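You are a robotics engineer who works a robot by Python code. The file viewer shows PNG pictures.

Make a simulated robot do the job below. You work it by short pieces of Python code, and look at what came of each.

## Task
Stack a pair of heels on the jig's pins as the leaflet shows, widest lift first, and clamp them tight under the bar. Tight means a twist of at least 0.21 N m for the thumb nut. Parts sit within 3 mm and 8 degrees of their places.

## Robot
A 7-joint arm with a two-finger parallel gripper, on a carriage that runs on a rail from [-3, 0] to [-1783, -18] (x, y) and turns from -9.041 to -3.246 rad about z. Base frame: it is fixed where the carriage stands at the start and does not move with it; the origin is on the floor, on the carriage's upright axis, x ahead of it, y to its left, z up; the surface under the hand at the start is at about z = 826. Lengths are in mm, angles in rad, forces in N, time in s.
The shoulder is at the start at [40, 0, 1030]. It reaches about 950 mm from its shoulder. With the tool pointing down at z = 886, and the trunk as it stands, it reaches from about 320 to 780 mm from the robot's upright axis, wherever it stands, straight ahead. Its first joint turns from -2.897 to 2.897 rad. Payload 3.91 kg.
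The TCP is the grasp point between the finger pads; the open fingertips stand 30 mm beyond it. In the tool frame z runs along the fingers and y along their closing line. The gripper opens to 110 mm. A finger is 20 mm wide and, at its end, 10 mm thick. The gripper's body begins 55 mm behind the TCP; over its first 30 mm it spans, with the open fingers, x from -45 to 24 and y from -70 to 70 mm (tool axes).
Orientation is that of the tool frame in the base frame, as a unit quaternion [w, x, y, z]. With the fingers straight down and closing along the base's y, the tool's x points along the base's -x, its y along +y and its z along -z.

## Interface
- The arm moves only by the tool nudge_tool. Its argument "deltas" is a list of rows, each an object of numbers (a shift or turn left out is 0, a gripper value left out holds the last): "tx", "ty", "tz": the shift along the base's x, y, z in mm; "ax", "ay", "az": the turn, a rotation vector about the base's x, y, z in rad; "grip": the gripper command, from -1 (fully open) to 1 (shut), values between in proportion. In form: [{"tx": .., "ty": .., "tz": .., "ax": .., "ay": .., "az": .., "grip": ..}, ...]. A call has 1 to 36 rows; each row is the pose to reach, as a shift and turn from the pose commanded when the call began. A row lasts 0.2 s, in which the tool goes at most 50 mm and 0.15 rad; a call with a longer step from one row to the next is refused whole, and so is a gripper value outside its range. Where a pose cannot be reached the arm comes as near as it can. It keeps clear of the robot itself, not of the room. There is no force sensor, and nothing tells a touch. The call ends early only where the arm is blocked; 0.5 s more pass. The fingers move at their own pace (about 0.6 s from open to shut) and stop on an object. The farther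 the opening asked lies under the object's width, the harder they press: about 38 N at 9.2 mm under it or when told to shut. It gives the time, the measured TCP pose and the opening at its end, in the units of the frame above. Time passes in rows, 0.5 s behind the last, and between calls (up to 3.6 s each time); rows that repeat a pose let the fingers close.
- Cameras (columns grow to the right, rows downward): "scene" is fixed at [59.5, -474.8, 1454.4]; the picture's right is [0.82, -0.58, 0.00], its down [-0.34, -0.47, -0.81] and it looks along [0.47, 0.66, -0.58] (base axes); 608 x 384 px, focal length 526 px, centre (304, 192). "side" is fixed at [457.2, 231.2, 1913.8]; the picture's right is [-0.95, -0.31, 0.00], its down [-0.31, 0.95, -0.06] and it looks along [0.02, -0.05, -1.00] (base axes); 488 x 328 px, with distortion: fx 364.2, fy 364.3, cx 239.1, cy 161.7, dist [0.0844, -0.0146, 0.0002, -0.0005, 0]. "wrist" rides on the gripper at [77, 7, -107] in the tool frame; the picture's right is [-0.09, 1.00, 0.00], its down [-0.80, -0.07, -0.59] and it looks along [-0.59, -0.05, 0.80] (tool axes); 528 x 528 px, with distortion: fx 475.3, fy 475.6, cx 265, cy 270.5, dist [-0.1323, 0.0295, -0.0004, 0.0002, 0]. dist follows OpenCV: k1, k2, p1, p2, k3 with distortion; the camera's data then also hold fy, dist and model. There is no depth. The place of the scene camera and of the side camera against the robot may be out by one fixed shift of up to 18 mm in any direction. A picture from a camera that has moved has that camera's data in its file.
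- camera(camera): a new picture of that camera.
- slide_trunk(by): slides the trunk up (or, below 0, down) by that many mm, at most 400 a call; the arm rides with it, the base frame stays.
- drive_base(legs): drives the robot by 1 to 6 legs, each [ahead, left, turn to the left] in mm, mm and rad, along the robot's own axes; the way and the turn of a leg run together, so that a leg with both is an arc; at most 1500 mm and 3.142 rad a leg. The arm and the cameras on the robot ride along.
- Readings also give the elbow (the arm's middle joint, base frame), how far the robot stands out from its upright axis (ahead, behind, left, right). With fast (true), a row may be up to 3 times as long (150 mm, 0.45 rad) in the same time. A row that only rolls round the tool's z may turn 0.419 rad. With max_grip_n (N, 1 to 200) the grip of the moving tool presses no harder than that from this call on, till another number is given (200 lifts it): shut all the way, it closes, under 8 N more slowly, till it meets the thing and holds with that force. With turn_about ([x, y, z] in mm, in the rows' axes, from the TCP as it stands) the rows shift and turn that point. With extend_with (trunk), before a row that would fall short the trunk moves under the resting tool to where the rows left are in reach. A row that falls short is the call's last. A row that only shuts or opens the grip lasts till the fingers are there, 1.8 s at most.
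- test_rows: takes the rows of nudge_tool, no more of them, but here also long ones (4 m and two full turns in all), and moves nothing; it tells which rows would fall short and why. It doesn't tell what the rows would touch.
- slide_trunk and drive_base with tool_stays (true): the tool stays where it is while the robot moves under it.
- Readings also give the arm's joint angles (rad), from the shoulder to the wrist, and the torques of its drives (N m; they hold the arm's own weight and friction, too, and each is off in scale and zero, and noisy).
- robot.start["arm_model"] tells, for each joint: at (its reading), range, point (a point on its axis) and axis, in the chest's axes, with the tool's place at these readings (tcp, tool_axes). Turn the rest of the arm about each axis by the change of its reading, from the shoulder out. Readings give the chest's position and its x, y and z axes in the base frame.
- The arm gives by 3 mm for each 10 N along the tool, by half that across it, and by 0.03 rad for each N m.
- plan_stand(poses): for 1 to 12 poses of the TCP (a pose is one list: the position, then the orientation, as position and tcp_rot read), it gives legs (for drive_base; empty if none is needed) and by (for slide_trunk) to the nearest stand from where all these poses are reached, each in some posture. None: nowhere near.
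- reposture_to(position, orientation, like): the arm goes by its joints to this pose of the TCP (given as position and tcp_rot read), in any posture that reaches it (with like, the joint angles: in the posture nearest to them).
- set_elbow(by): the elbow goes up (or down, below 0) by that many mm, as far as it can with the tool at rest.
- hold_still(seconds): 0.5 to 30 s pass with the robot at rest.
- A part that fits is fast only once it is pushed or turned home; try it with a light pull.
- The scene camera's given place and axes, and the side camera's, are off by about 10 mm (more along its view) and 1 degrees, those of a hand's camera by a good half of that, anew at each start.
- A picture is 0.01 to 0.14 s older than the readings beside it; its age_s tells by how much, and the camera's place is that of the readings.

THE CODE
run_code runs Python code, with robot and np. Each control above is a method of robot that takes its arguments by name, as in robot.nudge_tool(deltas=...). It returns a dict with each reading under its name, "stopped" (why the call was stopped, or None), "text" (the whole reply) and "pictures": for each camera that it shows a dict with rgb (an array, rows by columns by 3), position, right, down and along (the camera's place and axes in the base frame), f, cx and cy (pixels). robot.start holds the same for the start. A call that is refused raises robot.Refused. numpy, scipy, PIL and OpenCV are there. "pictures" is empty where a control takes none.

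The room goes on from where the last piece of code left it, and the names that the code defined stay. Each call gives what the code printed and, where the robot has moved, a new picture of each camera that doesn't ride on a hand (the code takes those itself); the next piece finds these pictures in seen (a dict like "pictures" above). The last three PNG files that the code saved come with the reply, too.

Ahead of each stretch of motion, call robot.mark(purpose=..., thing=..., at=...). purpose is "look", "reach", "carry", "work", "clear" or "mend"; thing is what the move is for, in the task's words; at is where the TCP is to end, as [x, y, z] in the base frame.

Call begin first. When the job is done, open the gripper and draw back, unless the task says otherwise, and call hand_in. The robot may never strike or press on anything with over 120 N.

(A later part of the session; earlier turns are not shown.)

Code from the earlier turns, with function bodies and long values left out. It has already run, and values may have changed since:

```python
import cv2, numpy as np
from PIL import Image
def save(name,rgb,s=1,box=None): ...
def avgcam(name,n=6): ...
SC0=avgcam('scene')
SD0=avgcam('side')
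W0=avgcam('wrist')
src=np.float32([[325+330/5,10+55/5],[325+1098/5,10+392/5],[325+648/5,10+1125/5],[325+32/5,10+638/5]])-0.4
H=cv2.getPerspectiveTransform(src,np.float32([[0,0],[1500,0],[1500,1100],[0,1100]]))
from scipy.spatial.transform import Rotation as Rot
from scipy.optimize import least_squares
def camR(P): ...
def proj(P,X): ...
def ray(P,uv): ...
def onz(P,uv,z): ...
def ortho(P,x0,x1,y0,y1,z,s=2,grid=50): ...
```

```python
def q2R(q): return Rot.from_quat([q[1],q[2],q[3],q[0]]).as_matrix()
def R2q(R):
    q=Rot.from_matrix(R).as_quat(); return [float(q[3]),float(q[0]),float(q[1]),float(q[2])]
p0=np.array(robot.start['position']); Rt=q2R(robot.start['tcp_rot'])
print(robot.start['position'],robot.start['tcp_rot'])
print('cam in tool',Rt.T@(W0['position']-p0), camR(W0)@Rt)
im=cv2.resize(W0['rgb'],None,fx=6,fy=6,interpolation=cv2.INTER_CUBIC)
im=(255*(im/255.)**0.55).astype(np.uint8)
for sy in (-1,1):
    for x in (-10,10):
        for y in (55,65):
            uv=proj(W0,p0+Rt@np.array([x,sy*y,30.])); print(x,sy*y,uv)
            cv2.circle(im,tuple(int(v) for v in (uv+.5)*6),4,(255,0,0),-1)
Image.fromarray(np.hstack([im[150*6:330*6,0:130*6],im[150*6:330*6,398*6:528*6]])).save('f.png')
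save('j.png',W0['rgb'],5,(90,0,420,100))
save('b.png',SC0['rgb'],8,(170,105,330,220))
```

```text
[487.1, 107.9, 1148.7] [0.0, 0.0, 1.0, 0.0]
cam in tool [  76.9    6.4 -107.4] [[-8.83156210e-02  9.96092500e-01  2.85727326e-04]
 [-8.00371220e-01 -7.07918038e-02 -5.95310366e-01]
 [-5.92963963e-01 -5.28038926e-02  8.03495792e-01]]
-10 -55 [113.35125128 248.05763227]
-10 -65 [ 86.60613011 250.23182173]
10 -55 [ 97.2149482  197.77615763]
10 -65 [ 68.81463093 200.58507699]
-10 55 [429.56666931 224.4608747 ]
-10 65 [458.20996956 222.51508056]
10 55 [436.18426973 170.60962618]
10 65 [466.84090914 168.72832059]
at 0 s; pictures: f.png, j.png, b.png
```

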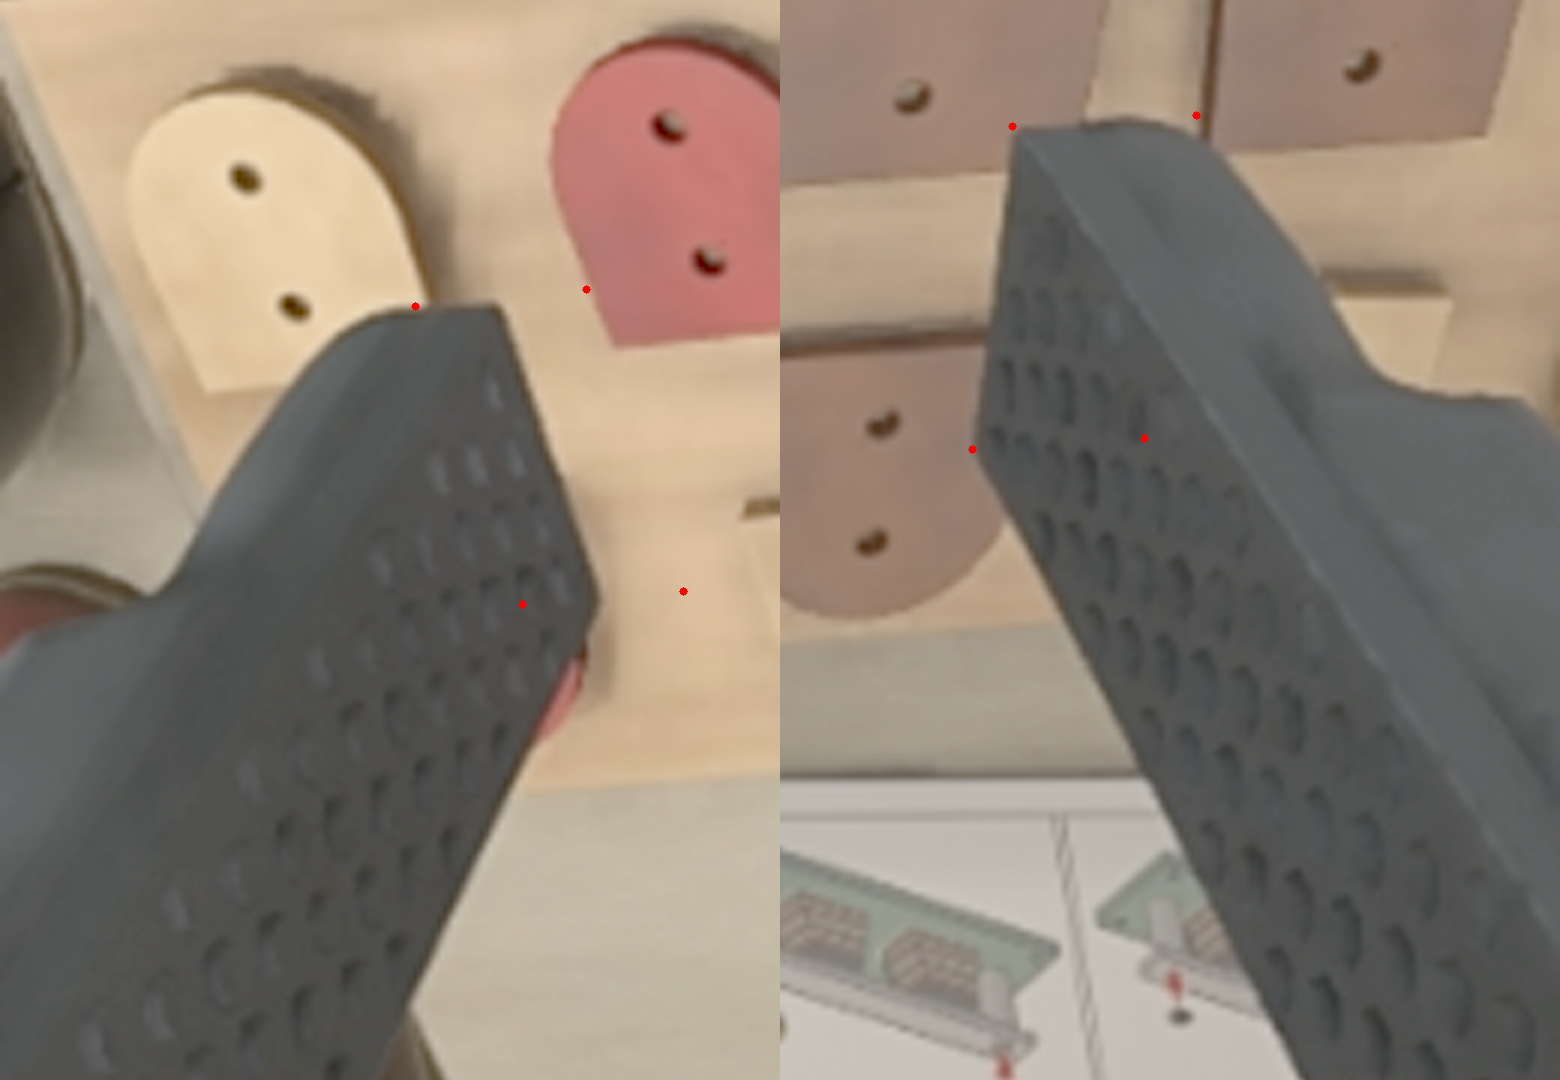

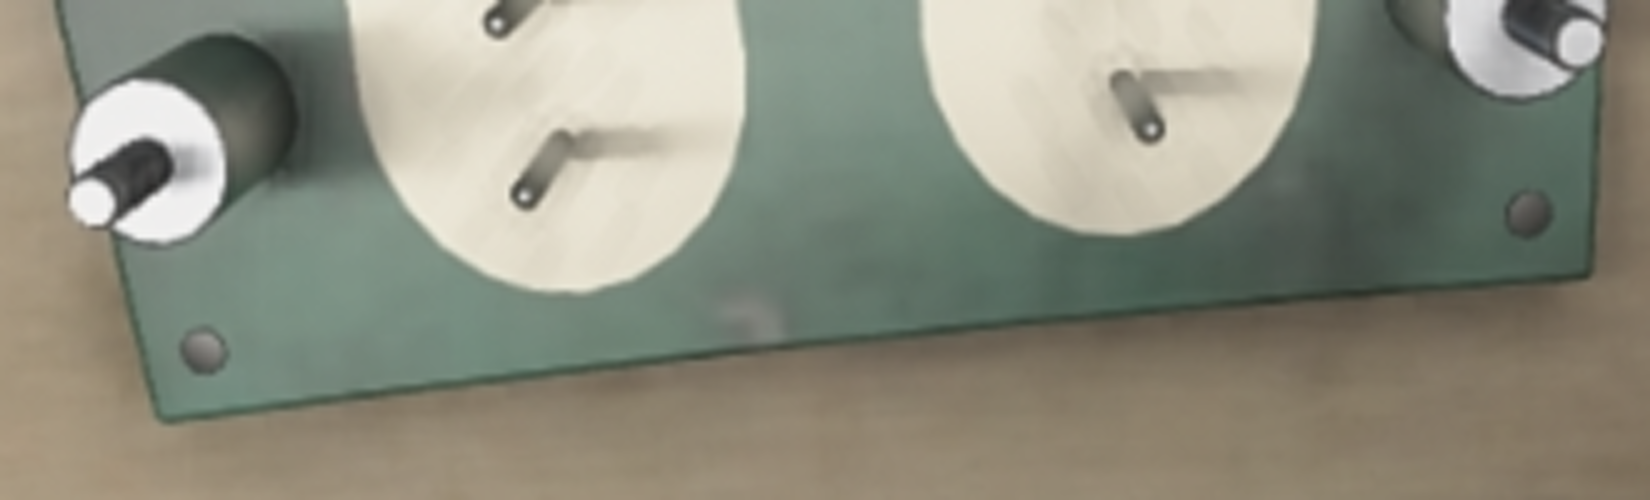

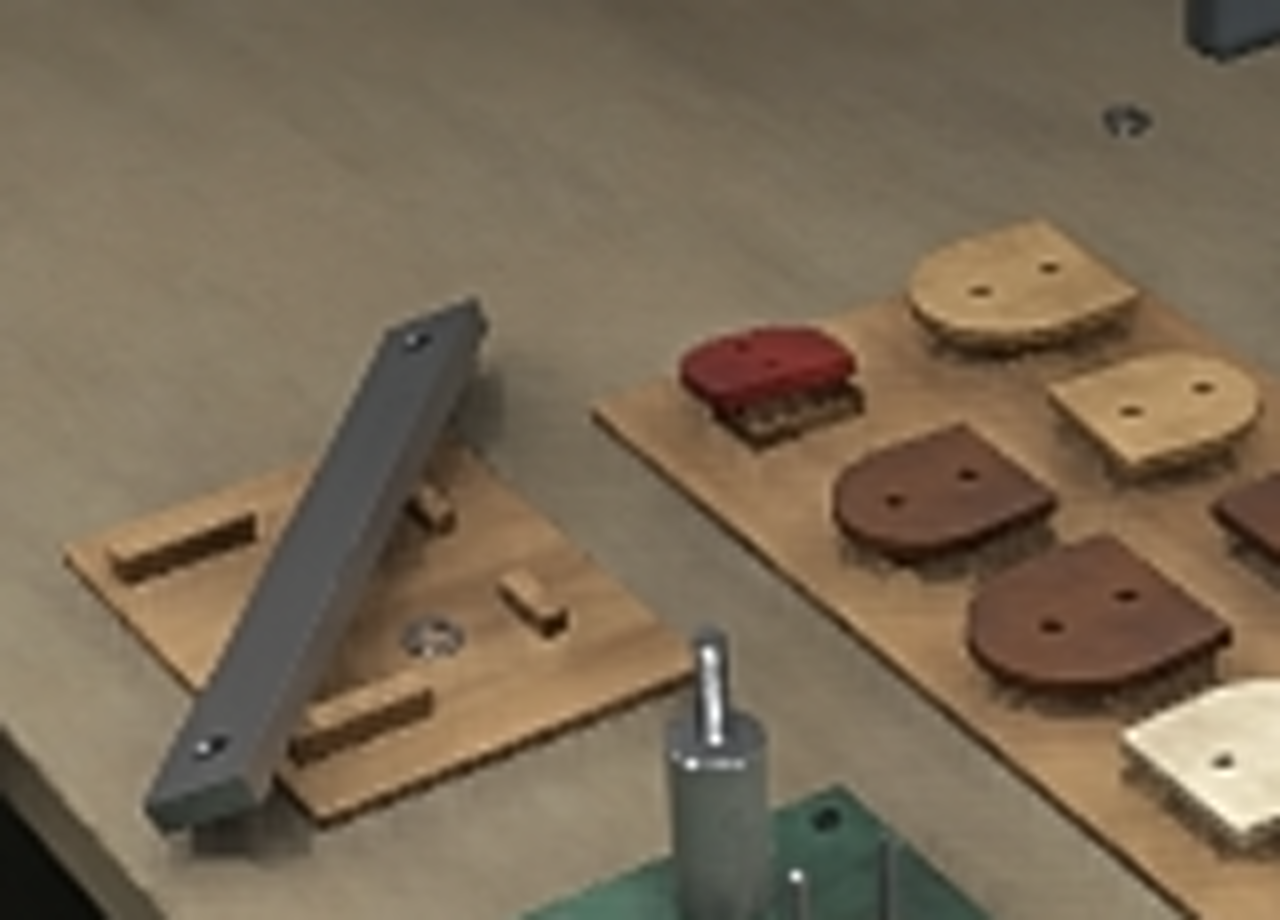

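```python
def o2w(c,r,z=840): return np.array([850-r/1.8,550-c/1.8,z])
# holes (far hole, near hole) in the ortho pictures: scene, side, wrist
HO={
'T57a':[((248,308),(247,352)),((251,297),(249,340)),None],
'T47a':[((392,315),(390,358)),((397,302),(393,345)),None],
'B50a':[((521,306),(521,350)),((525,291),(525,333)),((547,285),(548,328))],
'B60a':[((646,319),(646,362)),((653,303),(652,348)),((675,297),(674,341))],
'C52a':[((783,305),(783,348)),((790,287),(790,330)),((812,283),(813,326))],
'R54a':[((913,304),(913,347)),((923,285),(924,328)),((944,281),(945,324))],
'R54b':[((1176,314),(1172,356)),None,None],
'B50b':[((391,457),(391,500)),((396,446),(396,489)),((417,439),(417,482))],
'B60b':[((522,456),(523,500)),None,((549,437),(549,481))],
'C52b':[((654,456),(654,499)),((660,441),(660,485)),((681,436),(681,480))],
'T57b':[((782,452),(782,495)),((790,437),(790,480)),((812,432),(811,476))],
'R45b':[((1046,452),(1046,496)),None,((1079,431),(1080,475))],
'T47b':[((1177,452),(1177,495)),((1189,432),(1189,476)),((1211,430),(1211,473))],
}
def darkc(P,uv,r=3.5,sign=1):
    g=P['rgb'].astype(float).mean(2)*sign
    uv=np.array(uv,float)
    for it in range(5):
        u0,v0=np.round(uv).astype(int); k=int(r)+3
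        U,V=np.meshgrid(np.arange(u0-k,u0+k+1),np.arange(v0-k,v0+k+1))
        d=np.hypot(U-uv[0],V-uv[1]); pt=g[V,U]
        bg=np.median(pt[(d>r)&(d<r+2)])
        w=np.clip(bg-pt-0.15*(bg-pt.min()),0,None)*(d<=r)
        uv=np.array([(w*U).sum(),(w*V).sum()])/w.sum()
    return uv
obs0=[]
for n,L in HO.items():
    for cn,P,h,r in zip(('scene','side','W0'),(SC0,SD0,W0),L,(3,2.5,5)):
        if h is None: continue
        for j in (0,1):
            uv=proj(P,o2w(*h[j])); uv2=darkc(P,uv,r)
            obs0.append((cn,n+str(j),uv2))
fing=[((10,-55,30),(499/6-.5,150+305/6-.5)),((-10,-55,30),(599/6-.5,150+600/6-.5)),((10,55,30),(398+(1016-780)/6-.5,150+129/6-.5)),((-10,55,30),(398+(974-780)/6-.5,150+451/6-.5))]
CAMP0=np.array([76.9,6.6,-107.3]); CAMR0=camR(W0)@Rt
INTR={k:W0[k] for k in ('f','fy','cx','cy','dist')}
def wcam(p,R,he):
    Rc=(CAMR0@Rot.from_rotvec(he[3:6]).as_matrix().T)@R.T
    P=dict(INTR); P.update(position=p+R@(CAMP0+he[:3]),right=Rc[0],down=Rc[1],along=Rc[2]); return P
def fcam(P0,d):
    Rc=camR(P0)@Rot.from_rotvec(d[3:6]).as_matrix().T
    P=dict(P0); P.update(position=P0['position']+d[:3],right=Rc[0],down=Rc[1],along=Rc[2]); return P
names=sorted({o[1] for o in obs0})
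def res(x):
    he=x[:6]; C={'scene':fcam(SC0,x[6:12]),'side':fcam(SD0,x[12:18]),'W0':wcam(p0,Rt,he)}
    z=x[18]; X={n:np.r_[x[19+2*i:21+2*i],z] for i,n in enumerate(names)}
    r=[(proj(C[c],X[n])-uv)/0.4 for c,n,uv in obs0]
    r+=[(proj(C['W0'],p0+Rt@np.array(f,float))-uv)/1.0 for f,uv in fing]
    r+=[he[:3]/5,he[3:]/0.008,x[6:9]/15,x[9:12]/0.015,x[12:15]/15,x[15:18]/0.015]
    return np.concatenate(r)
x0=np.r_[np.zeros(18),840,np.concatenate([o2w(*HO[n[:-1]][0][int(n[-1])])[:2] for n in names])]
s=least_squares(res,x0,loss='soft_l1',x_scale='jac')
np.set_printoptions(precision=3,suppress=True,linewidth=150)
print(s.x[:6],s.x[6:12],s.x[12:18],s.x[18],s.cost)
print(np.sqrt(np.diag(np.linalg.inv(s.jac.T@s.jac)))[:21])
HE=s.x[:6].copy(); DSC=s.x[6:12].copy(); DSD=s.x[12:18].copy()
X0={n:np.r_[s.x[19+2*i:21+2*i],s.x[18]] for i,n in enumerate(names)}
for n in HO: print(n,(X0[n+'0']+X0[n+'1'])/2,X0[n+'0']-X0[n+'1'])
print(res(s.x)[-26:-18])
```

```text
[-2.644  1.932  6.472  0.    -0.004  0.   ] [  8.064 -16.836   6.552  -0.005  -0.     -0.001] [ 5.622 -8.529 -9.113 -0.001 -0.002 -0.007] 836.9885293193971 8.119735760059081
[ 0.968  0.871  0.707  0.004  0.007  0.005  8.735 13.67   6.997  0.004  0.005  0.005 11.039 10.166 14.195  0.009  0.011  0.005  9.043  6.413  3.483]
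T57a [680.677 399.123 836.989] [24.013 -1.016  0.   ]
T47a [677.367 319.031 836.989] [23.819 -1.978  0.   ]
B50a [682.408 246.94  836.989] [23.895  0.227  0.   ]
B60a [675.649 176.8   836.989] [23.971 -0.438  0.   ]
C52a [683.762 100.381 836.989] [24.072  0.044  0.   ]
R54a [684.841  27.178 836.989] [23.918  0.181  0.   ]
R54b [ 679.857 -118.467  836.989] [23.945 -1.98   0.   ]
B50b [597.476 319.326 836.989] [24.119  0.117  0.   ]
B60b [598.516 246.217 836.989] [24.177  0.213  0.   ]
C52b [598.855 172.753 836.989] [24.097  0.107  0.   ]
T57b [601.076 101.187 836.989] [24.037 -0.837  0.   ]
R45b [601.508 -46.976 836.989] [24.134  0.36   0.   ]
T47b [ 602.093 -119.858  836.989] [23.947  0.06   0.   ]
[-0.283 -1.602  0.917  1.33  -0.169 -0.938 -0.198  1.574]
at 0 s; pictures: none, as the robot has not moved
```

```python
SC=fcam(SC0,DSC); SD=fcam(SD0,DSD); WW=wcam(p0,Rt,HE); WW['rgb']=W0['rgb']
def tri(L):
    A=np.zeros((3,3)); b=np.zeros(3)
    for P,uv in L:
        d=ray(P,np.array(uv,float)); M=np.eye(3)-np.outer(d,d); w=1/np.linalg.norm(P['position']-[550,100,850])**2
        A+=w*M; b+=w*M@P['position']
    X=np.linalg.solve(A,b); return X,[np.round(proj(P,X)-uv,1) for P,uv in L]
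t=lambda c,r:(170+c/4-.5,110+r/4-.5)
j=lambda c,r:(90+c/5-.5,r/5-.5)
sdp=lambda c,r:(10+c/4-.5,r/4-.5)
print('pin L far tip',tri([(SC,t(443,402)),(WW,j(1150,129))]))
print('pin R far tip',tri([(SC,t(562,507)),(WW,j(525,194))]))
print('pin R near tip',tri([(SC,t(517,532)),(WW,j(497,22))]))
print('pin R far base',tri([(SC,t(563,589)),(WW,j(566,143))]))
print('stud L tip',tri([(SC,t(354,297)),(WW,j(1578,42))]))
print('stud R tip',tri([(SC,t(622,530)),(WW,j(93,203))]))
print('post R top',tri([(SC,t(620,587)),(WW,j(148,162))]))
print('screw',tri([(SC,t(705,652)),(WW,j(204,351))]),tri([(SC,t(413,389)),(WW,j(1528,214))]))
print('washer1',tri([(SC,t(216,299)),(SD,sdp(870,901))]))
print('washer2',tri([(SC,t(564,41)),(SD,sdp(383,946))]))
print('bar',tri([(SC,t(208,151)),(SD,sdp(744,1033))]),tri([(SC,t(105,353)),(SD,sdp(987,895))]))
print('nut1',tri([(SC,t(903,734)),(SD,sdp(958,299)),(WW,(49.5,118.5))]))
print('boot label',tri([(SC,(512,279)),(SD,sdp(945,14))]))
print('leaflet',tri([(SC,(325+330/5,10+55/5)),(SD,sdp(47,735))]),tri([(SC,(325+1098/5,10+392/5)),(SD,sdp(358,44))]),tri([(SC,(325+648/5,10+1125/5)),(SD,sdp(684,287))]),tri([(SC,(325+32/5,10+638/5)),(SD,sdp(456,810))]))
print('nut2',onz(SC,np.array(t(553,782)),838),'blacks',onz(SC,np.array([t(353,650),t(397,673),t(693,858),t(730,902)]),832))
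R0=np.diag([-1.,1,-1])
def Rz(a): return Rot.from_rotvec([0,0,a]).as_matrix()
def Rx(a): return Rot.from_rotvec([a,0,0]).as_matrix()
def Ry(a): return Rot.from_rotvec([0,a,0]).as_matrix()
def row(pc,Rc,p,R,g=None):
    d=np.array(p)-pc; a=Rot.from_matrix(R@Rc.T).as_rotvec()
    r=dict(tx=float(d[0]),ty=float(d[1]),tz=float(d[2]),ax=float(a[0]),ay=float(a[1]),az=float(a[2]))
    if g is not None: r['grip']=float(g)
    return r
for p in [(676,177,860),(677,319,860),(681,399,860),(680,-118,860),(370,80,857),(420,-100,857)]:
    for a in (np.pi/2,-np.pi/2):
        r=robot.test_rows(deltas=[row(p0,Rt,np.array(p)+[0,0,60],Rz(a)@R0),row(p0,Rt,p,Rz(a)@R0)])
        print(p,round(a,2),r['text'])
```

```text
pin L far tip (array([472.993, 150.875, 875.592]), [array([-0.1,  0. ]), array([-0.,  0.])])
pin R far tip (array([473.544,  58.922, 876.884]), [array([ 0.1, -0. ]), array([ 0., -0.])])
pin R near tip (array([449.796,  58.413, 875.117]), [array([ 0.1, -0. ]), array([ 0., -0.])])
pin R far base (array([474.215,  59.444, 828.678]), [array([-0.3,  0.1]), array([-0. ,  0.1])])
stud L tip (array([460.326, 204.768, 908.287]), [array([-0.,  0.]), array([-0.,  0.])])
stud R tip (array([462.778,   4.56 , 907.954]), [array([-0.2,  0.1]), array([-0. ,  0.1])])
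post R top (array([462.541,   4.28 , 877.659]), [array([-0.2,  0.1]), array([-0. ,  0.1])])
screw (array([500.607,  -7.876, 829.492]), [array([ 0., -0.]), array([ 0., -0.])]) (array([497.901, 217.864, 830.391]), [array([-0.1,  0. ]), array([-0.,  0.])])
washer1 (array([459.927, 351.534, 823.791]), [array([ 0.1, -0. ]), array([0.1, 0.1])])
washer2 (array([788.036, 489.798, 817.623]), [array([ 0.1, -0. ]), array([0., 0.])])
bar (array([517.359, 465.627, 839.414]), [array([-0.,  0.]), array([-0., -0.])]) (array([381.378, 319.212, 840.911]), [array([-0.1,  0. ]), array([-0.1, -0.1])])
nut1 (array([533.899, -92.628, 831.801]), [array([-0.4,  0.3]), array([0.3, 0.2]), array([0. , 0.4])])
boot label (array([ 594.953, -238.278,  947.879]), [array([-1.2,  0.2]), array([-0.3, -0.7])])
leaflet (array([ 921.457,  369.232, 1080.298]), [array([-0.6,  0.2]), array([-0.5, -0.6])]) (array([ 885.518,  -51.336, 1081.96 ]), [array([-0.3,  0.1]), array([-0.2, -0.3])]) (array([734.954, -41.665, 821.263]), [array([-0.5,  0.1]), array([-0.2, -0.3])]) (array([770.434, 380.171, 821.518]), [array([-0.3,  0. ]), array([-0.2, -0.2])])
nut2 [400.796 -35.989 838.   ] blacks [[ 377.901   77.024  832.   ]
 [ 385.838   54.786  832.   ]
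 [ 425.226  -93.244  832.   ]
 [ 423.415 -117.425  832.   ]]
(676, 177, 860) 1.57 every row is in reach
(676, 177, 860) -1.57 every row is in reach
(677, 319, 860) 1.57 every row is in reach
(677, 319, 860) -1.57 every row is in reach
(681, 399, 860) 1.57 would fall short: row 1, 2 (row 1: the arm is stretched; short by 26.0 mm and 0.087 rad; no clear posture reaches the last pose from here; it does with the tool turned by [0.0, -0.524, 0.0] rad about the base axes; with extend_with the robot looks for a place from which the rows are in reach)
(681, 399, 860) -1.57 would fall short: row 1, 2 (row 1: the arm is stretched; short by 26.0 mm and 0.087 rad; no clear posture reaches the last pose from here; it does with the tool turned by [0.367, -0.367, 0.0] rad about the base axes; with extend_with the robot looks for a place from which the rows are in reach)
(680, -118, 860) 1.57 every row is in reach
(680, -118, 860) -1.57 every row is in reach
(370, 80, 857) 1.57 every row is in reach
(370, 80, 857) -1.57 every row is in reach
(420, -100, 857) 1.57 every row is in reach
(420, -100, 857) -1.57 every row is in reach
at 0 s; pictures: scene, side
```

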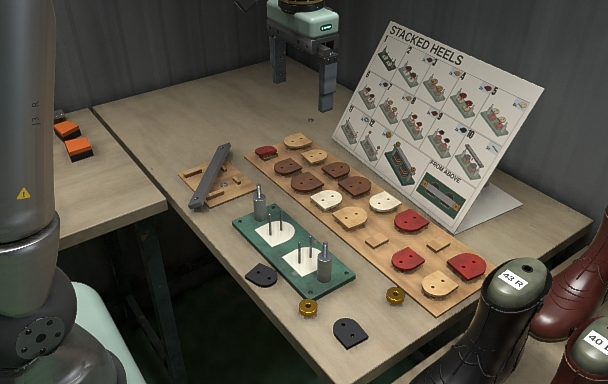

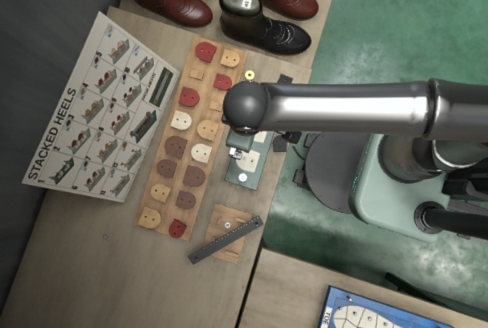

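```python
from scipy.spatial.transform import Slerp
class S: pass
st=S(); st.pc=p0.copy(); st.Rc=R0.copy(); st.g=-1.0; st.last=robot.start; st.log=[]
def g_of(w): return float(np.clip(1-w/55.,-1,1))
def path_rows(wps,v=42,w=0.14,ease=True):
    """wps: list of dict(p,R,open,v). straight legs, rows as absolute poses"""
    out=[]; p=st.pc.copy(); R=st.Rc.copy(); g=st.g
    for wp in wps:
        p1=np.array(wp.get('p',p),float); R1=wp.get('R',R); g1=g_of(wp['open']) if 'open' in wp else g
        rv=Rot.from_matrix(R1@R.T).as_rotvec() if 'rv' not in wp else np.array(wp['rv'])
        n=int(max(1,np.ceil(np.linalg.norm(p1-p)/wp.get('v',v)-1e-6),np.ceil(np.linalg.norm(rv)/wp.get('w',w)-1e-6),wp.get('n',1)))
        for i in range(1,n+1):
            s=i/n; out.append((p+(p1-p)*s,Rot.from_rotvec(rv*s).as_matrix()@R,g+(g1-g)*s))
        p,R,g=p1,R1,g1
    return out
def send(poses,**kw):
    r=None
    while poses:
        ch,poses=poses[:36],poses[36:]
        rows=[row(st.pc,st.Rc,p,R,g) for p,R,g in ch]
        r=robot.nudge_tool(deltas=rows,**kw)
        st.pc,st.Rc,st.g=ch[-1][0].copy(),ch[-1][1].copy(),ch[-1][2]; st.last=r; st.log.append(r['text'])
        if r['stopped']:
            print('STOPPED',r['text']); raise RuntimeError('stopped')
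    return r
def rep():
    r=st.last; e=np.array(r['position'])-st.pc; a=Rot.from_matrix(q2R(r['tcp_rot'])@st.Rc.T).as_rotvec()
    print('t',r['t'],'pos',r['position'],'err',e,'rot err',np.round(a*1000,1),'open',r['opening'],'tq',r['joint torques'],'q',r['joint angles'])
def go(wps,**kw):
    r=send(path_rows(wps),**kw); rep(); return r
SH={}
def shot(name,n=4):
    ps=[robot.camera(camera='wrist')['pictures']['wrist'] for i in range(n)]
    P=ps[-1]; R=camR(P).T@CAMR0; p=P['position']-R@CAMP0
    rgb=np.round(np.mean([q['rgb'].astype(float) for q in ps],0)).astype(np.uint8)
    SH[name]=dict(rgb=rgb,p=p,R=R,open=st.last['opening'],pc=st.pc.copy(),Rc=st.Rc.copy())
    return cam(name)
def cam(name):
    s=SH[name]; P=wcam(s['p'],s['R'],HE); P['rgb']=s['rgb']; return P
SH['W0']=dict(rgb=W0['rgb'],p=p0,R=Rt,open=110.,pc=p0,Rc=R0)
RM=Rz(-np.pi/2)@R0; RP=Rz(np.pi/2)@R0
robot.mark(purpose='reach',thing='widest brown lift',at=[677,177,866])
r=go([dict(p=(535,165,1010),R=RM,open=76)])
print(r['text']); print(r.keys(), r['pictures'].keys())
A=shot('A'); save('a.png',A['rgb'],2.5); print(SH['A']['p'])
```

```text
t 2.9 pos [535.7, 163.7, 1009.5] err [ 0.7 -1.3 -0.5] rot err [-0.   5.7  2.8] open 76.0 tq [0.22, -18.59, 0.97, -8.03, -0.17, -0.11, -0.32] q [-0.438, 0.428, -0.155, 1.667, 0.077, 1.056, 1.827]
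t: 2.9
position: [535.7, 163.7, 1009.5]
tcp_rot: [-0.002, 0.706, 0.708, -0.002]
opening: 76.0
joint angles: [-0.438, 0.428, -0.155, 1.667, 0.077, 1.056, 1.827]
joint torques: [0.22, -18.59, 0.97, -8.03, -0.17, -0.11, -0.32]
elbow: [216.0, 73.7, 1359.6]
joints allow a turn about the tool's z of: [1.92, -5.76]
trunk travel left (down, up): [-475.0, 115.0]
robot x, y, heading: [2.6, -3.1, -0.001]
stands out: [591.0, 1994.0, 267.0, 209.0]
chest position: [-0.0, -1.1, 1030.7]
chest axes: [[1.0, 0.0, 0.0001], [0.0, 1.0, 0.0], [-0.0001, 0.0, 1.0]]
dict_keys(['stopped', 'text', 't', 'position', 'tcp_rot', 'opening', 'joint angles', 'joint torques', 'elbow', "joints allow a turn about the tool's z of", 'trunk travel left (down, up)', 'robot x, y, heading', 'stands out', 'chest position', 'chest axes', 'pictures']) dict_keys([])
[ 534.666  163.57  1009.355]
at 3 s; pictures: scene, side, a.png
```

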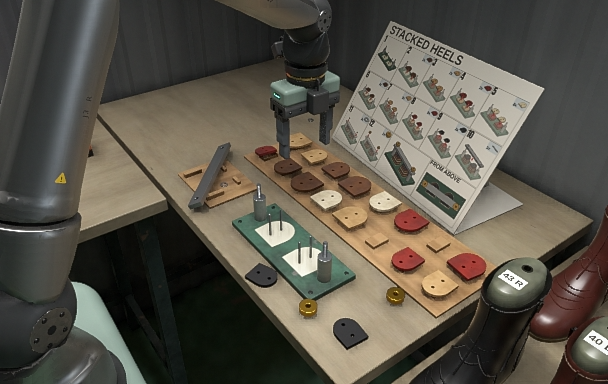

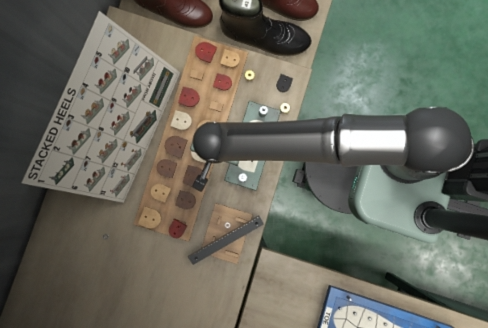

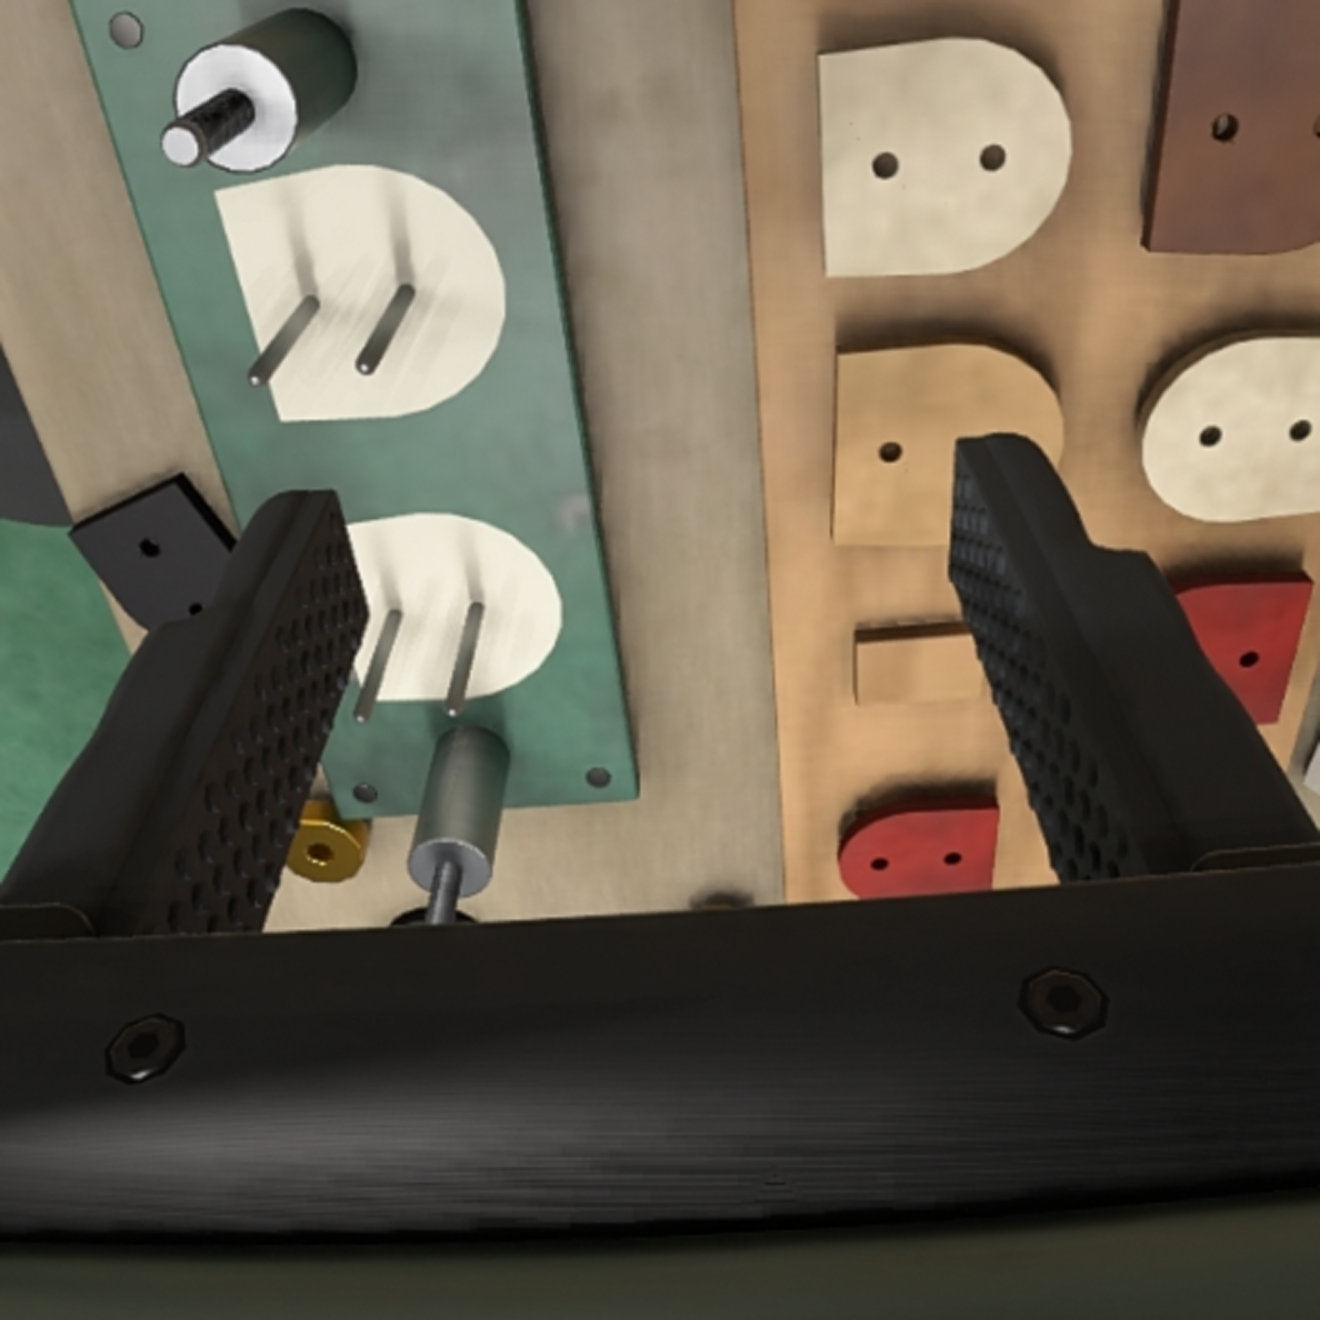

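```python
for i in range(3):
    P=robot.camera(camera='wrist')['pictures']['wrist']; print({k:P[k] for k in ('position','right','down','along','age_s')})
A2=shot('A2',6); print(SH['A2']['p'],SH['A']['p'],Rot.from_matrix(SH['A2']['R']@RM.T).as_rotvec()*1000,Rot.from_matrix(SH['A']['R']@RM.T).as_rotvec()*1000)
g1=cv2.cvtColor(A['rgb'],cv2.COLOR_RGB2GRAY).astype(np.float32); g2=cv2.cvtColor(A2['rgb'],cv2.COLOR_RGB2GRAY).astype(np.float32)
print(cv2.phaseCorrelate(g1[:170],g2[:170]))
save('a1.png',A2['rgb'],8,(50,0,210,180)); save('a2.png',A2['rgb'],8,(110,190,270,370))
```

```text
{'position': array([ 541.8,  240.5, 1116.6]), 'right': array([ 0.996, -0.087, -0.006]), 'down': array([-0.067, -0.8  ,  0.596]), 'along': array([-0.057, -0.593, -0.803]), 'age_s': 0.051}
{'position': array([ 541.8,  240.5, 1116.6]), 'right': array([ 0.996, -0.087, -0.006]), 'down': array([-0.067, -0.8  ,  0.596]), 'along': array([-0.057, -0.593, -0.803]), 'age_s': 0.051}
{'position': array([ 541.8,  240.5, 1116.6]), 'right': array([ 0.996, -0.087, -0.006]), 'down': array([-0.067, -0.8  ,  0.596]), 'along': array([-0.057, -0.593, -0.803]), 'age_s': 0.051}
[ 534.666  163.57  1009.355] [ 534.666  163.57  1009.355] [-0.226  5.542  0.783] [-0.226  5.542  0.783]
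((0.006077117870120219, -0.0009428083932618847), 0.9967458878034426)
at 3 s; pictures: a1.png, a2.png
```

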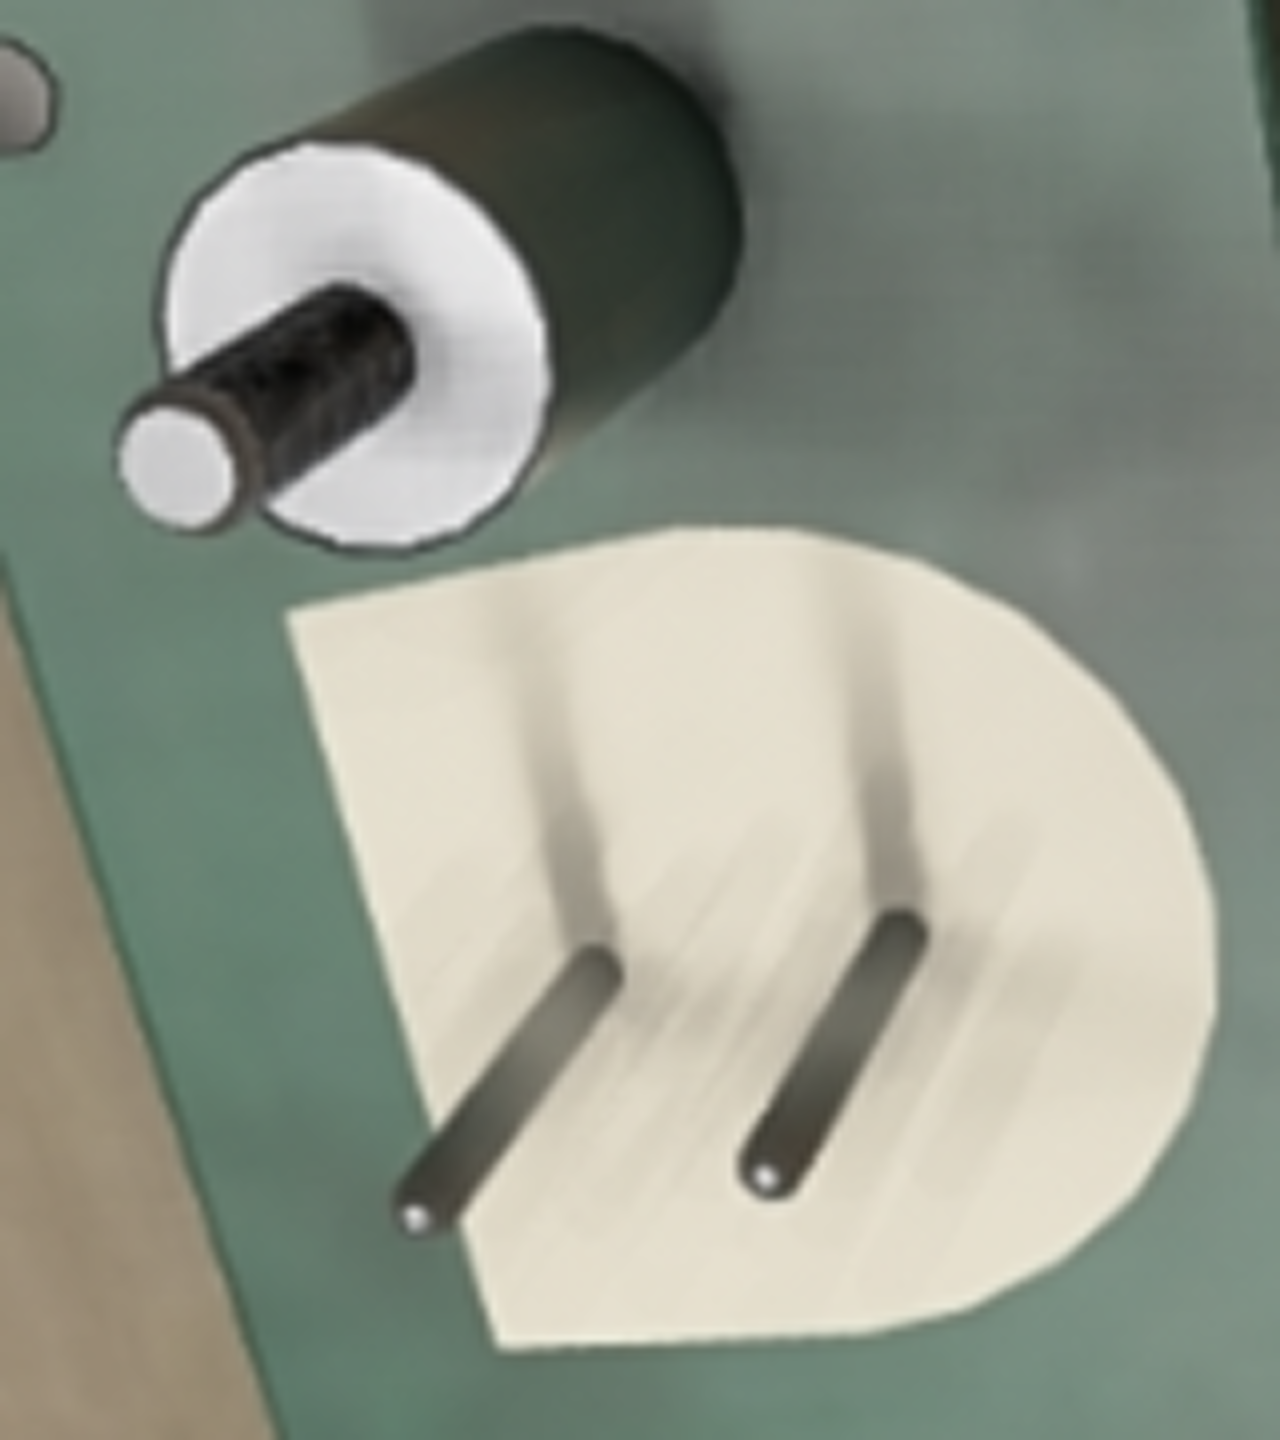

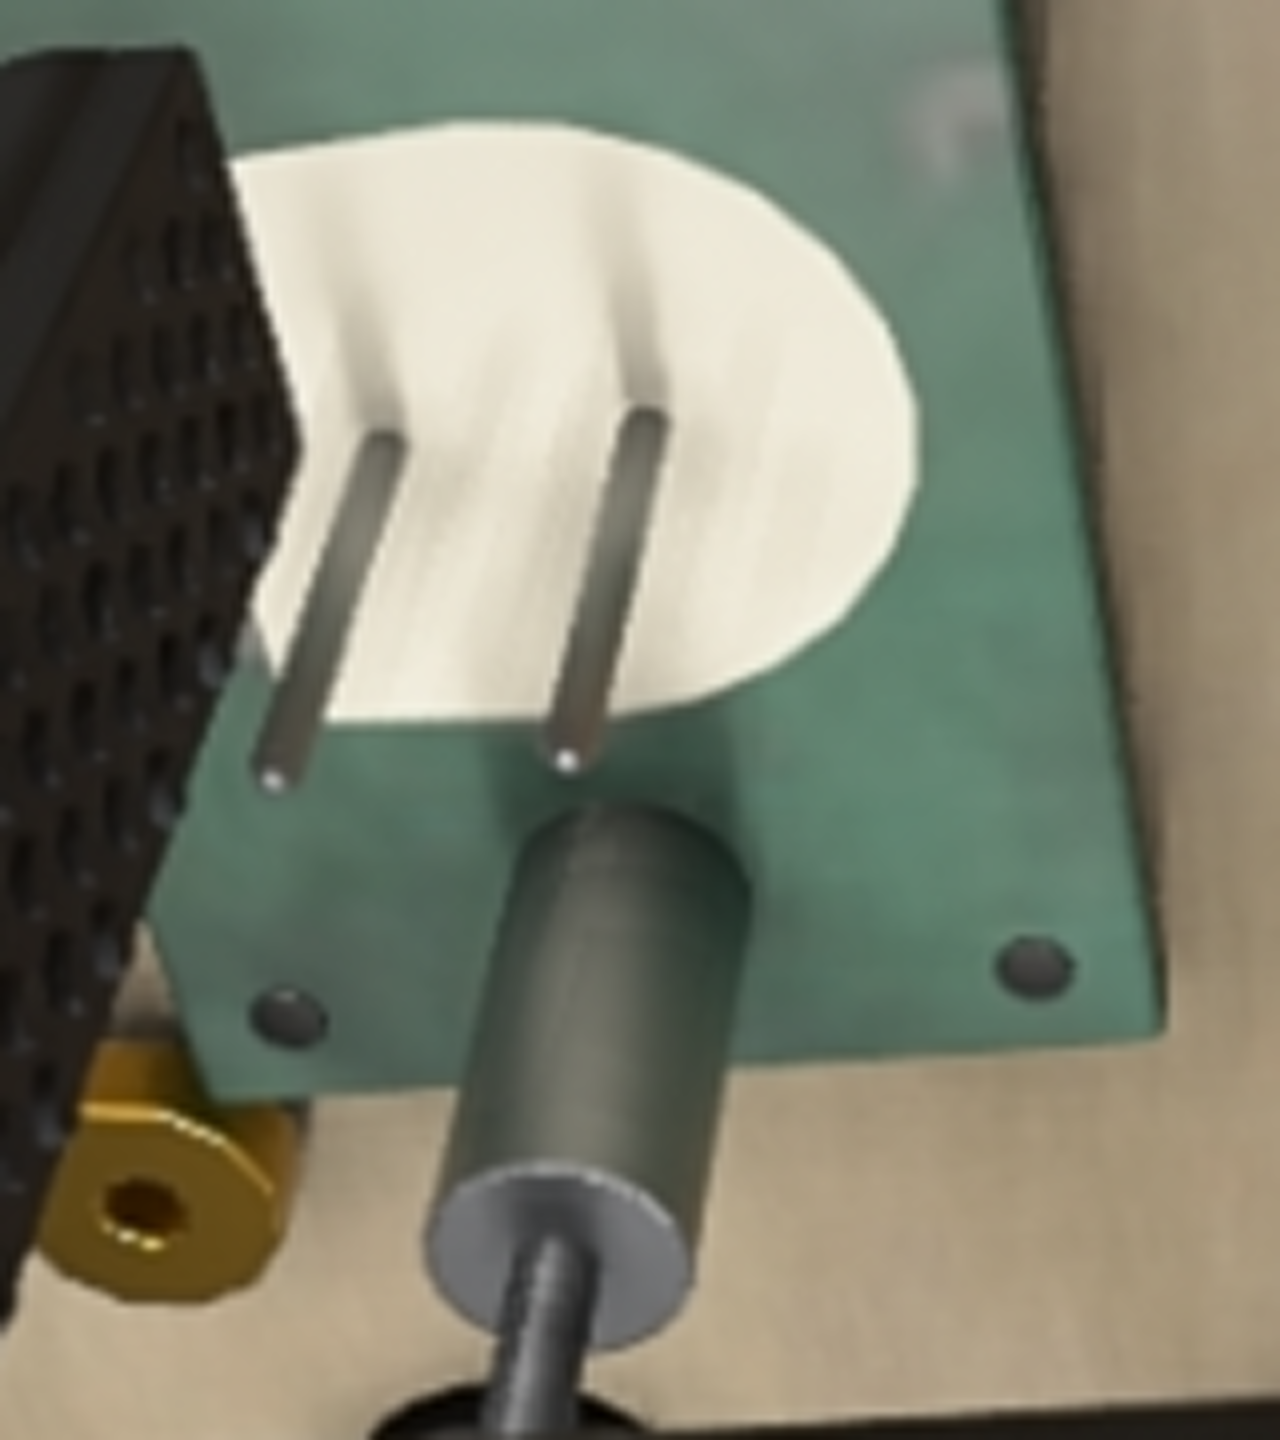

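```python
from scipy.ndimage import map_coordinates, gaussian_filter1d
def samp(rgb,uv):
    return np.stack([map_coordinates(rgb[...,c].astype(float),[uv[...,1],uv[...,0]],order=3 if False else 1,mode='nearest') for c in range(3)],-1)
def edges(P,X,N,rng=3.0,first=False):
    """X 3D points, N 3D normals; returns measured uv and strength"""
    uv=proj(P,X); T=np.cross(N,getattr(edges,'up',np.array([0,0,1.]))); tt=proj(P,X+0.05*T)-uv; n=np.stack([tt[:,1],-tt[:,0]],-1); n/=np.linalg.norm(n,axis=1,keepdims=True)
    n*=np.sign(((proj(P,X+0.05*N)-uv)*n).sum(1))[:,None]
    s=np.arange(-rng-1,rng+1.01,0.2)
    pr=samp(P['rgb'],uv[:,None]+s[None,:,None]*n[:,None]); pr=gaussian_filter1d(pr,2.5,axis=1,order=1,mode='nearest')
    g=np.linalg.norm(pr,axis=2)*5; g[:,:5]=0; g[:,-5:]=0
    k=g.argmax(1); i=np.arange(len(k)); a,b,c=g[i,k-1],g[i,k],g[i,np.minimum(k+1,len(s)-1)]
    off=np.clip(0.5*(a-c)/(a-2*b+c-1e-9),-1,1)*((a>0)&(c>0))
    return uv+(s[k]+0.2*off)[:,None]*n,b*((a>0)&(c>0))
def fitcircle(P,c,r,rng=3.0,it=3,n=40,fixr=False,arc=None):
    c=np.array(c,float); th=np.arange(n)*2*np.pi/n if arc is None else np.linspace(arc[0],arc[1],n); N=np.stack([np.cos(th),np.sin(th),0*th],-1)
    for k in range(it):
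        uv,w=edges(P,c+r*N,N,rng if k==0 else min(rng,1.6)); Q=onz(P,uv,c[2])[:,:2]; w=np.sqrt(np.minimum(w/np.percentile(w,70),1))
        s=least_squares(lambda x:w*(np.linalg.norm(Q-x[:2],axis=1)-(r if fixr else x[2])),[c[0],c[1],r],loss='cauchy',f_scale=0.15)
        c[:2]=s.x[:2]; r=r if fixr else s.x[2]
    return c,r,np.median(np.abs(s.fun))
OBS=[]  # (shot, point, uv, sigma)
def addcirc(sh,name,uv,z,r,sig=0.25,rng=2.5):
    P=cam(sh); c,r,e=fitcircle(P,onz(P,np.array(uv,float),z),r,rng); OBS.append((sh,name,proj(P,c),sig)); print(sh,name,c,round(r,2),round(e,3))
for c,n,uv in obs0:
    if c=='W0': addcirc('W0',n,uv,837,2.6)
a=lambda c,r:(c/2.5-.5,r/2.5-.5)
for n,uv in [('C52b1',a(885,165)),('C52b0',a(993,157)),('B60a1',a(1225,127)),('T57b1',a(890,452)),('C52a1',a(1211,436)),('C52a0',a(1300,430)),('R54a0',a(1249,659)),('R45b1',a(879,864)),('R45b0',a(953,858))]:
    addcirc('A2',n,uv,837,2.6)
a1=lambda c,r:(50+c/8-.5,r/8-.5); a2=lambda c,r:(110+c/8-.5,190+r/8-.5)
addcirc('A2','studL',a1(176,465),908,3); addcirc('A2','postL',a1(356,345),878,11); addcirc('A2','postR',a2(560,1257),878,11)
addcirc('A2','scRf',a2(1035,968),829,3.5); addcirc('A2','scRn',a2(289,1018),829,3.5); addcirc('A2','scLn',a(126,30),829,3.5)
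addcirc('W0','studL',j(1578,42),908,3); addcirc('W0','studR',j(93,203),908,3); addcirc('W0','postR',j(148,162),878,11)
addcirc('W0','scRf',j(204,351),829,3.5); addcirc('W0','scLf',j(1528,214),829,3.5)
for n,uv in [('tLn',a1(428,1205)),('tLf',a1(772,1167)),('bLn',a1(597,968)),('bLf',a1(900,933)),('tRn',a2(277,768)),('tRf',a2(572,749)),('bRn',a2(385,445)),('bRf',a2(646,422))]: OBS.append(('A2',n,np.array(uv),0.4))
for n,uv in [('tLf',j(1149,128)),('tRf',j(526,194)),('tRn',j(498,22)),('bLf',j(1124,83)),('bRf',j(565,144))]: OBS.append(('W0',n,np.array(uv),0.5))
im=cv2.resize(A2['rgb'],None,fx=6,fy=6,interpolation=cv2.INTER_CUBIC); im=(255*(im/255.)**0.55).astype(np.uint8)
for sy in (-1,1):
    for x in (-10,10):
        uv=proj(A2,SH['A2']['p']+SH['A2']['R']@np.array([x,sy*38,30.])); print(x,sy,uv)
        cv2.circle(im,tuple(int(v) for v in (uv+.5)*6),3,(255,0,0),-1)
Image.fromarray(np.hstack([im[160*6:280*6,80*6:180*6],im[160*6:280*6,350*6:450*6]])).save('f.png')
```

```text
W0 B50a0 [694.196 246.946 837.   ] 2.76 0.098
W0 B50a1 [670.191 246.647 837.   ] 2.74 0.078
W0 B60a0 [687.239 176.547 837.   ] 2.82 0.064
W0 B60a1 [663.117 176.967 837.   ] 2.81 0.035
W0 C52a0 [695.656 100.611 837.   ] 2.62 0.074
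W0 C52a1 [671.656 100.433 837.   ] 2.72 0.055
W0 R54a0 [696.492  27.467 837.   ] 2.71 0.119
W0 R54a1 [672.64   27.292 837.   ] 2.69 0.113
W0 B50b0 [609.156 318.98  837.   ] 2.95 0.037
W0 B50b1 [585.08  318.757 837.   ] 2.95 0.038
W0 B60b0 [609.744 245.838 837.   ] 3.07 0.051
W0 B60b1 [585.802 245.596 837.   ] 3.08 0.057
W0 C52b0 [610.824 172.883 837.   ] 2.69 0.054
W0 C52b1 [586.76  172.683 837.   ] 2.74 0.06
W0 T57b0 [612.829 100.859 837.   ] 2.87 0.052
W0 T57b1 [588.888 101.631 837.   ] 2.89 0.058
W0 R45b0 [613.139 -46.385 837.   ] 2.75 0.035
W0 R45b1 [589.103 -46.62  837.   ] 2.86 0.047
W0 T47b0 [ 614.03  -119.655  837.   ] 2.57 0.074
W0 T47b1 [ 590.071 -119.822  837.   ] 2.61 0.052
A2 C52b1 [585.647 171.254 837.   ] 2.87 0.038
A2 C52b0 [609.621 171.505 837.   ] 2.86 0.034
A2 B60a1 [661.89 175.64 837.  ] 3.0 0.048
A2 T57b1 [587.732 100.35  837.   ] 2.83 0.034
A2 C52a1 [670.473  99.239 837.   ] 2.79 0.035
A2 C52a0 [694.494  99.511 837.   ] 2.81 0.038
A2 R54a0 [695.278  26.4   837.   ] 2.71 0.046
A2 R45b1 [588.087 -47.87  837.   ] 2.68 0.043
A2 R45b0 [612.107 -47.558 837.   ] 2.7 0.05
A2 studL [459.162 203.215 908.   ] 2.99 0.036
A2 postL [459.297 203.284 878.   ] 11.35 0.049
A2 postR [461.444   2.926 878.   ] 12.11 0.081
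A2 scRf [499.639  -9.441 829.   ] 4.07 0.112
A2 scRn [423.536 -10.406 829.   ] 4.13 0.045
A2 scLn [420.496 215.626 829.   ] 3.65 0.125
W0 studL [460.426 205.075 908.   ] 2.92 0.054
W0 studR [462.632   4.55  908.   ] 3.03 0.065
W0 postR [462.469   4.664 878.   ] 11.36 0.064
W0 scRf [501.359  -8.334 829.   ] 3.65 0.15
W0 scLf [498.484 218.796 829.   ] 3.77 0.175
-10 -1 [148.634 246.968]
10 -1 [134.062 193.747]
-10 1 [378.079 229.827]
10 1 [381.155 173.705]
at 3 s; pictures: f.png
```

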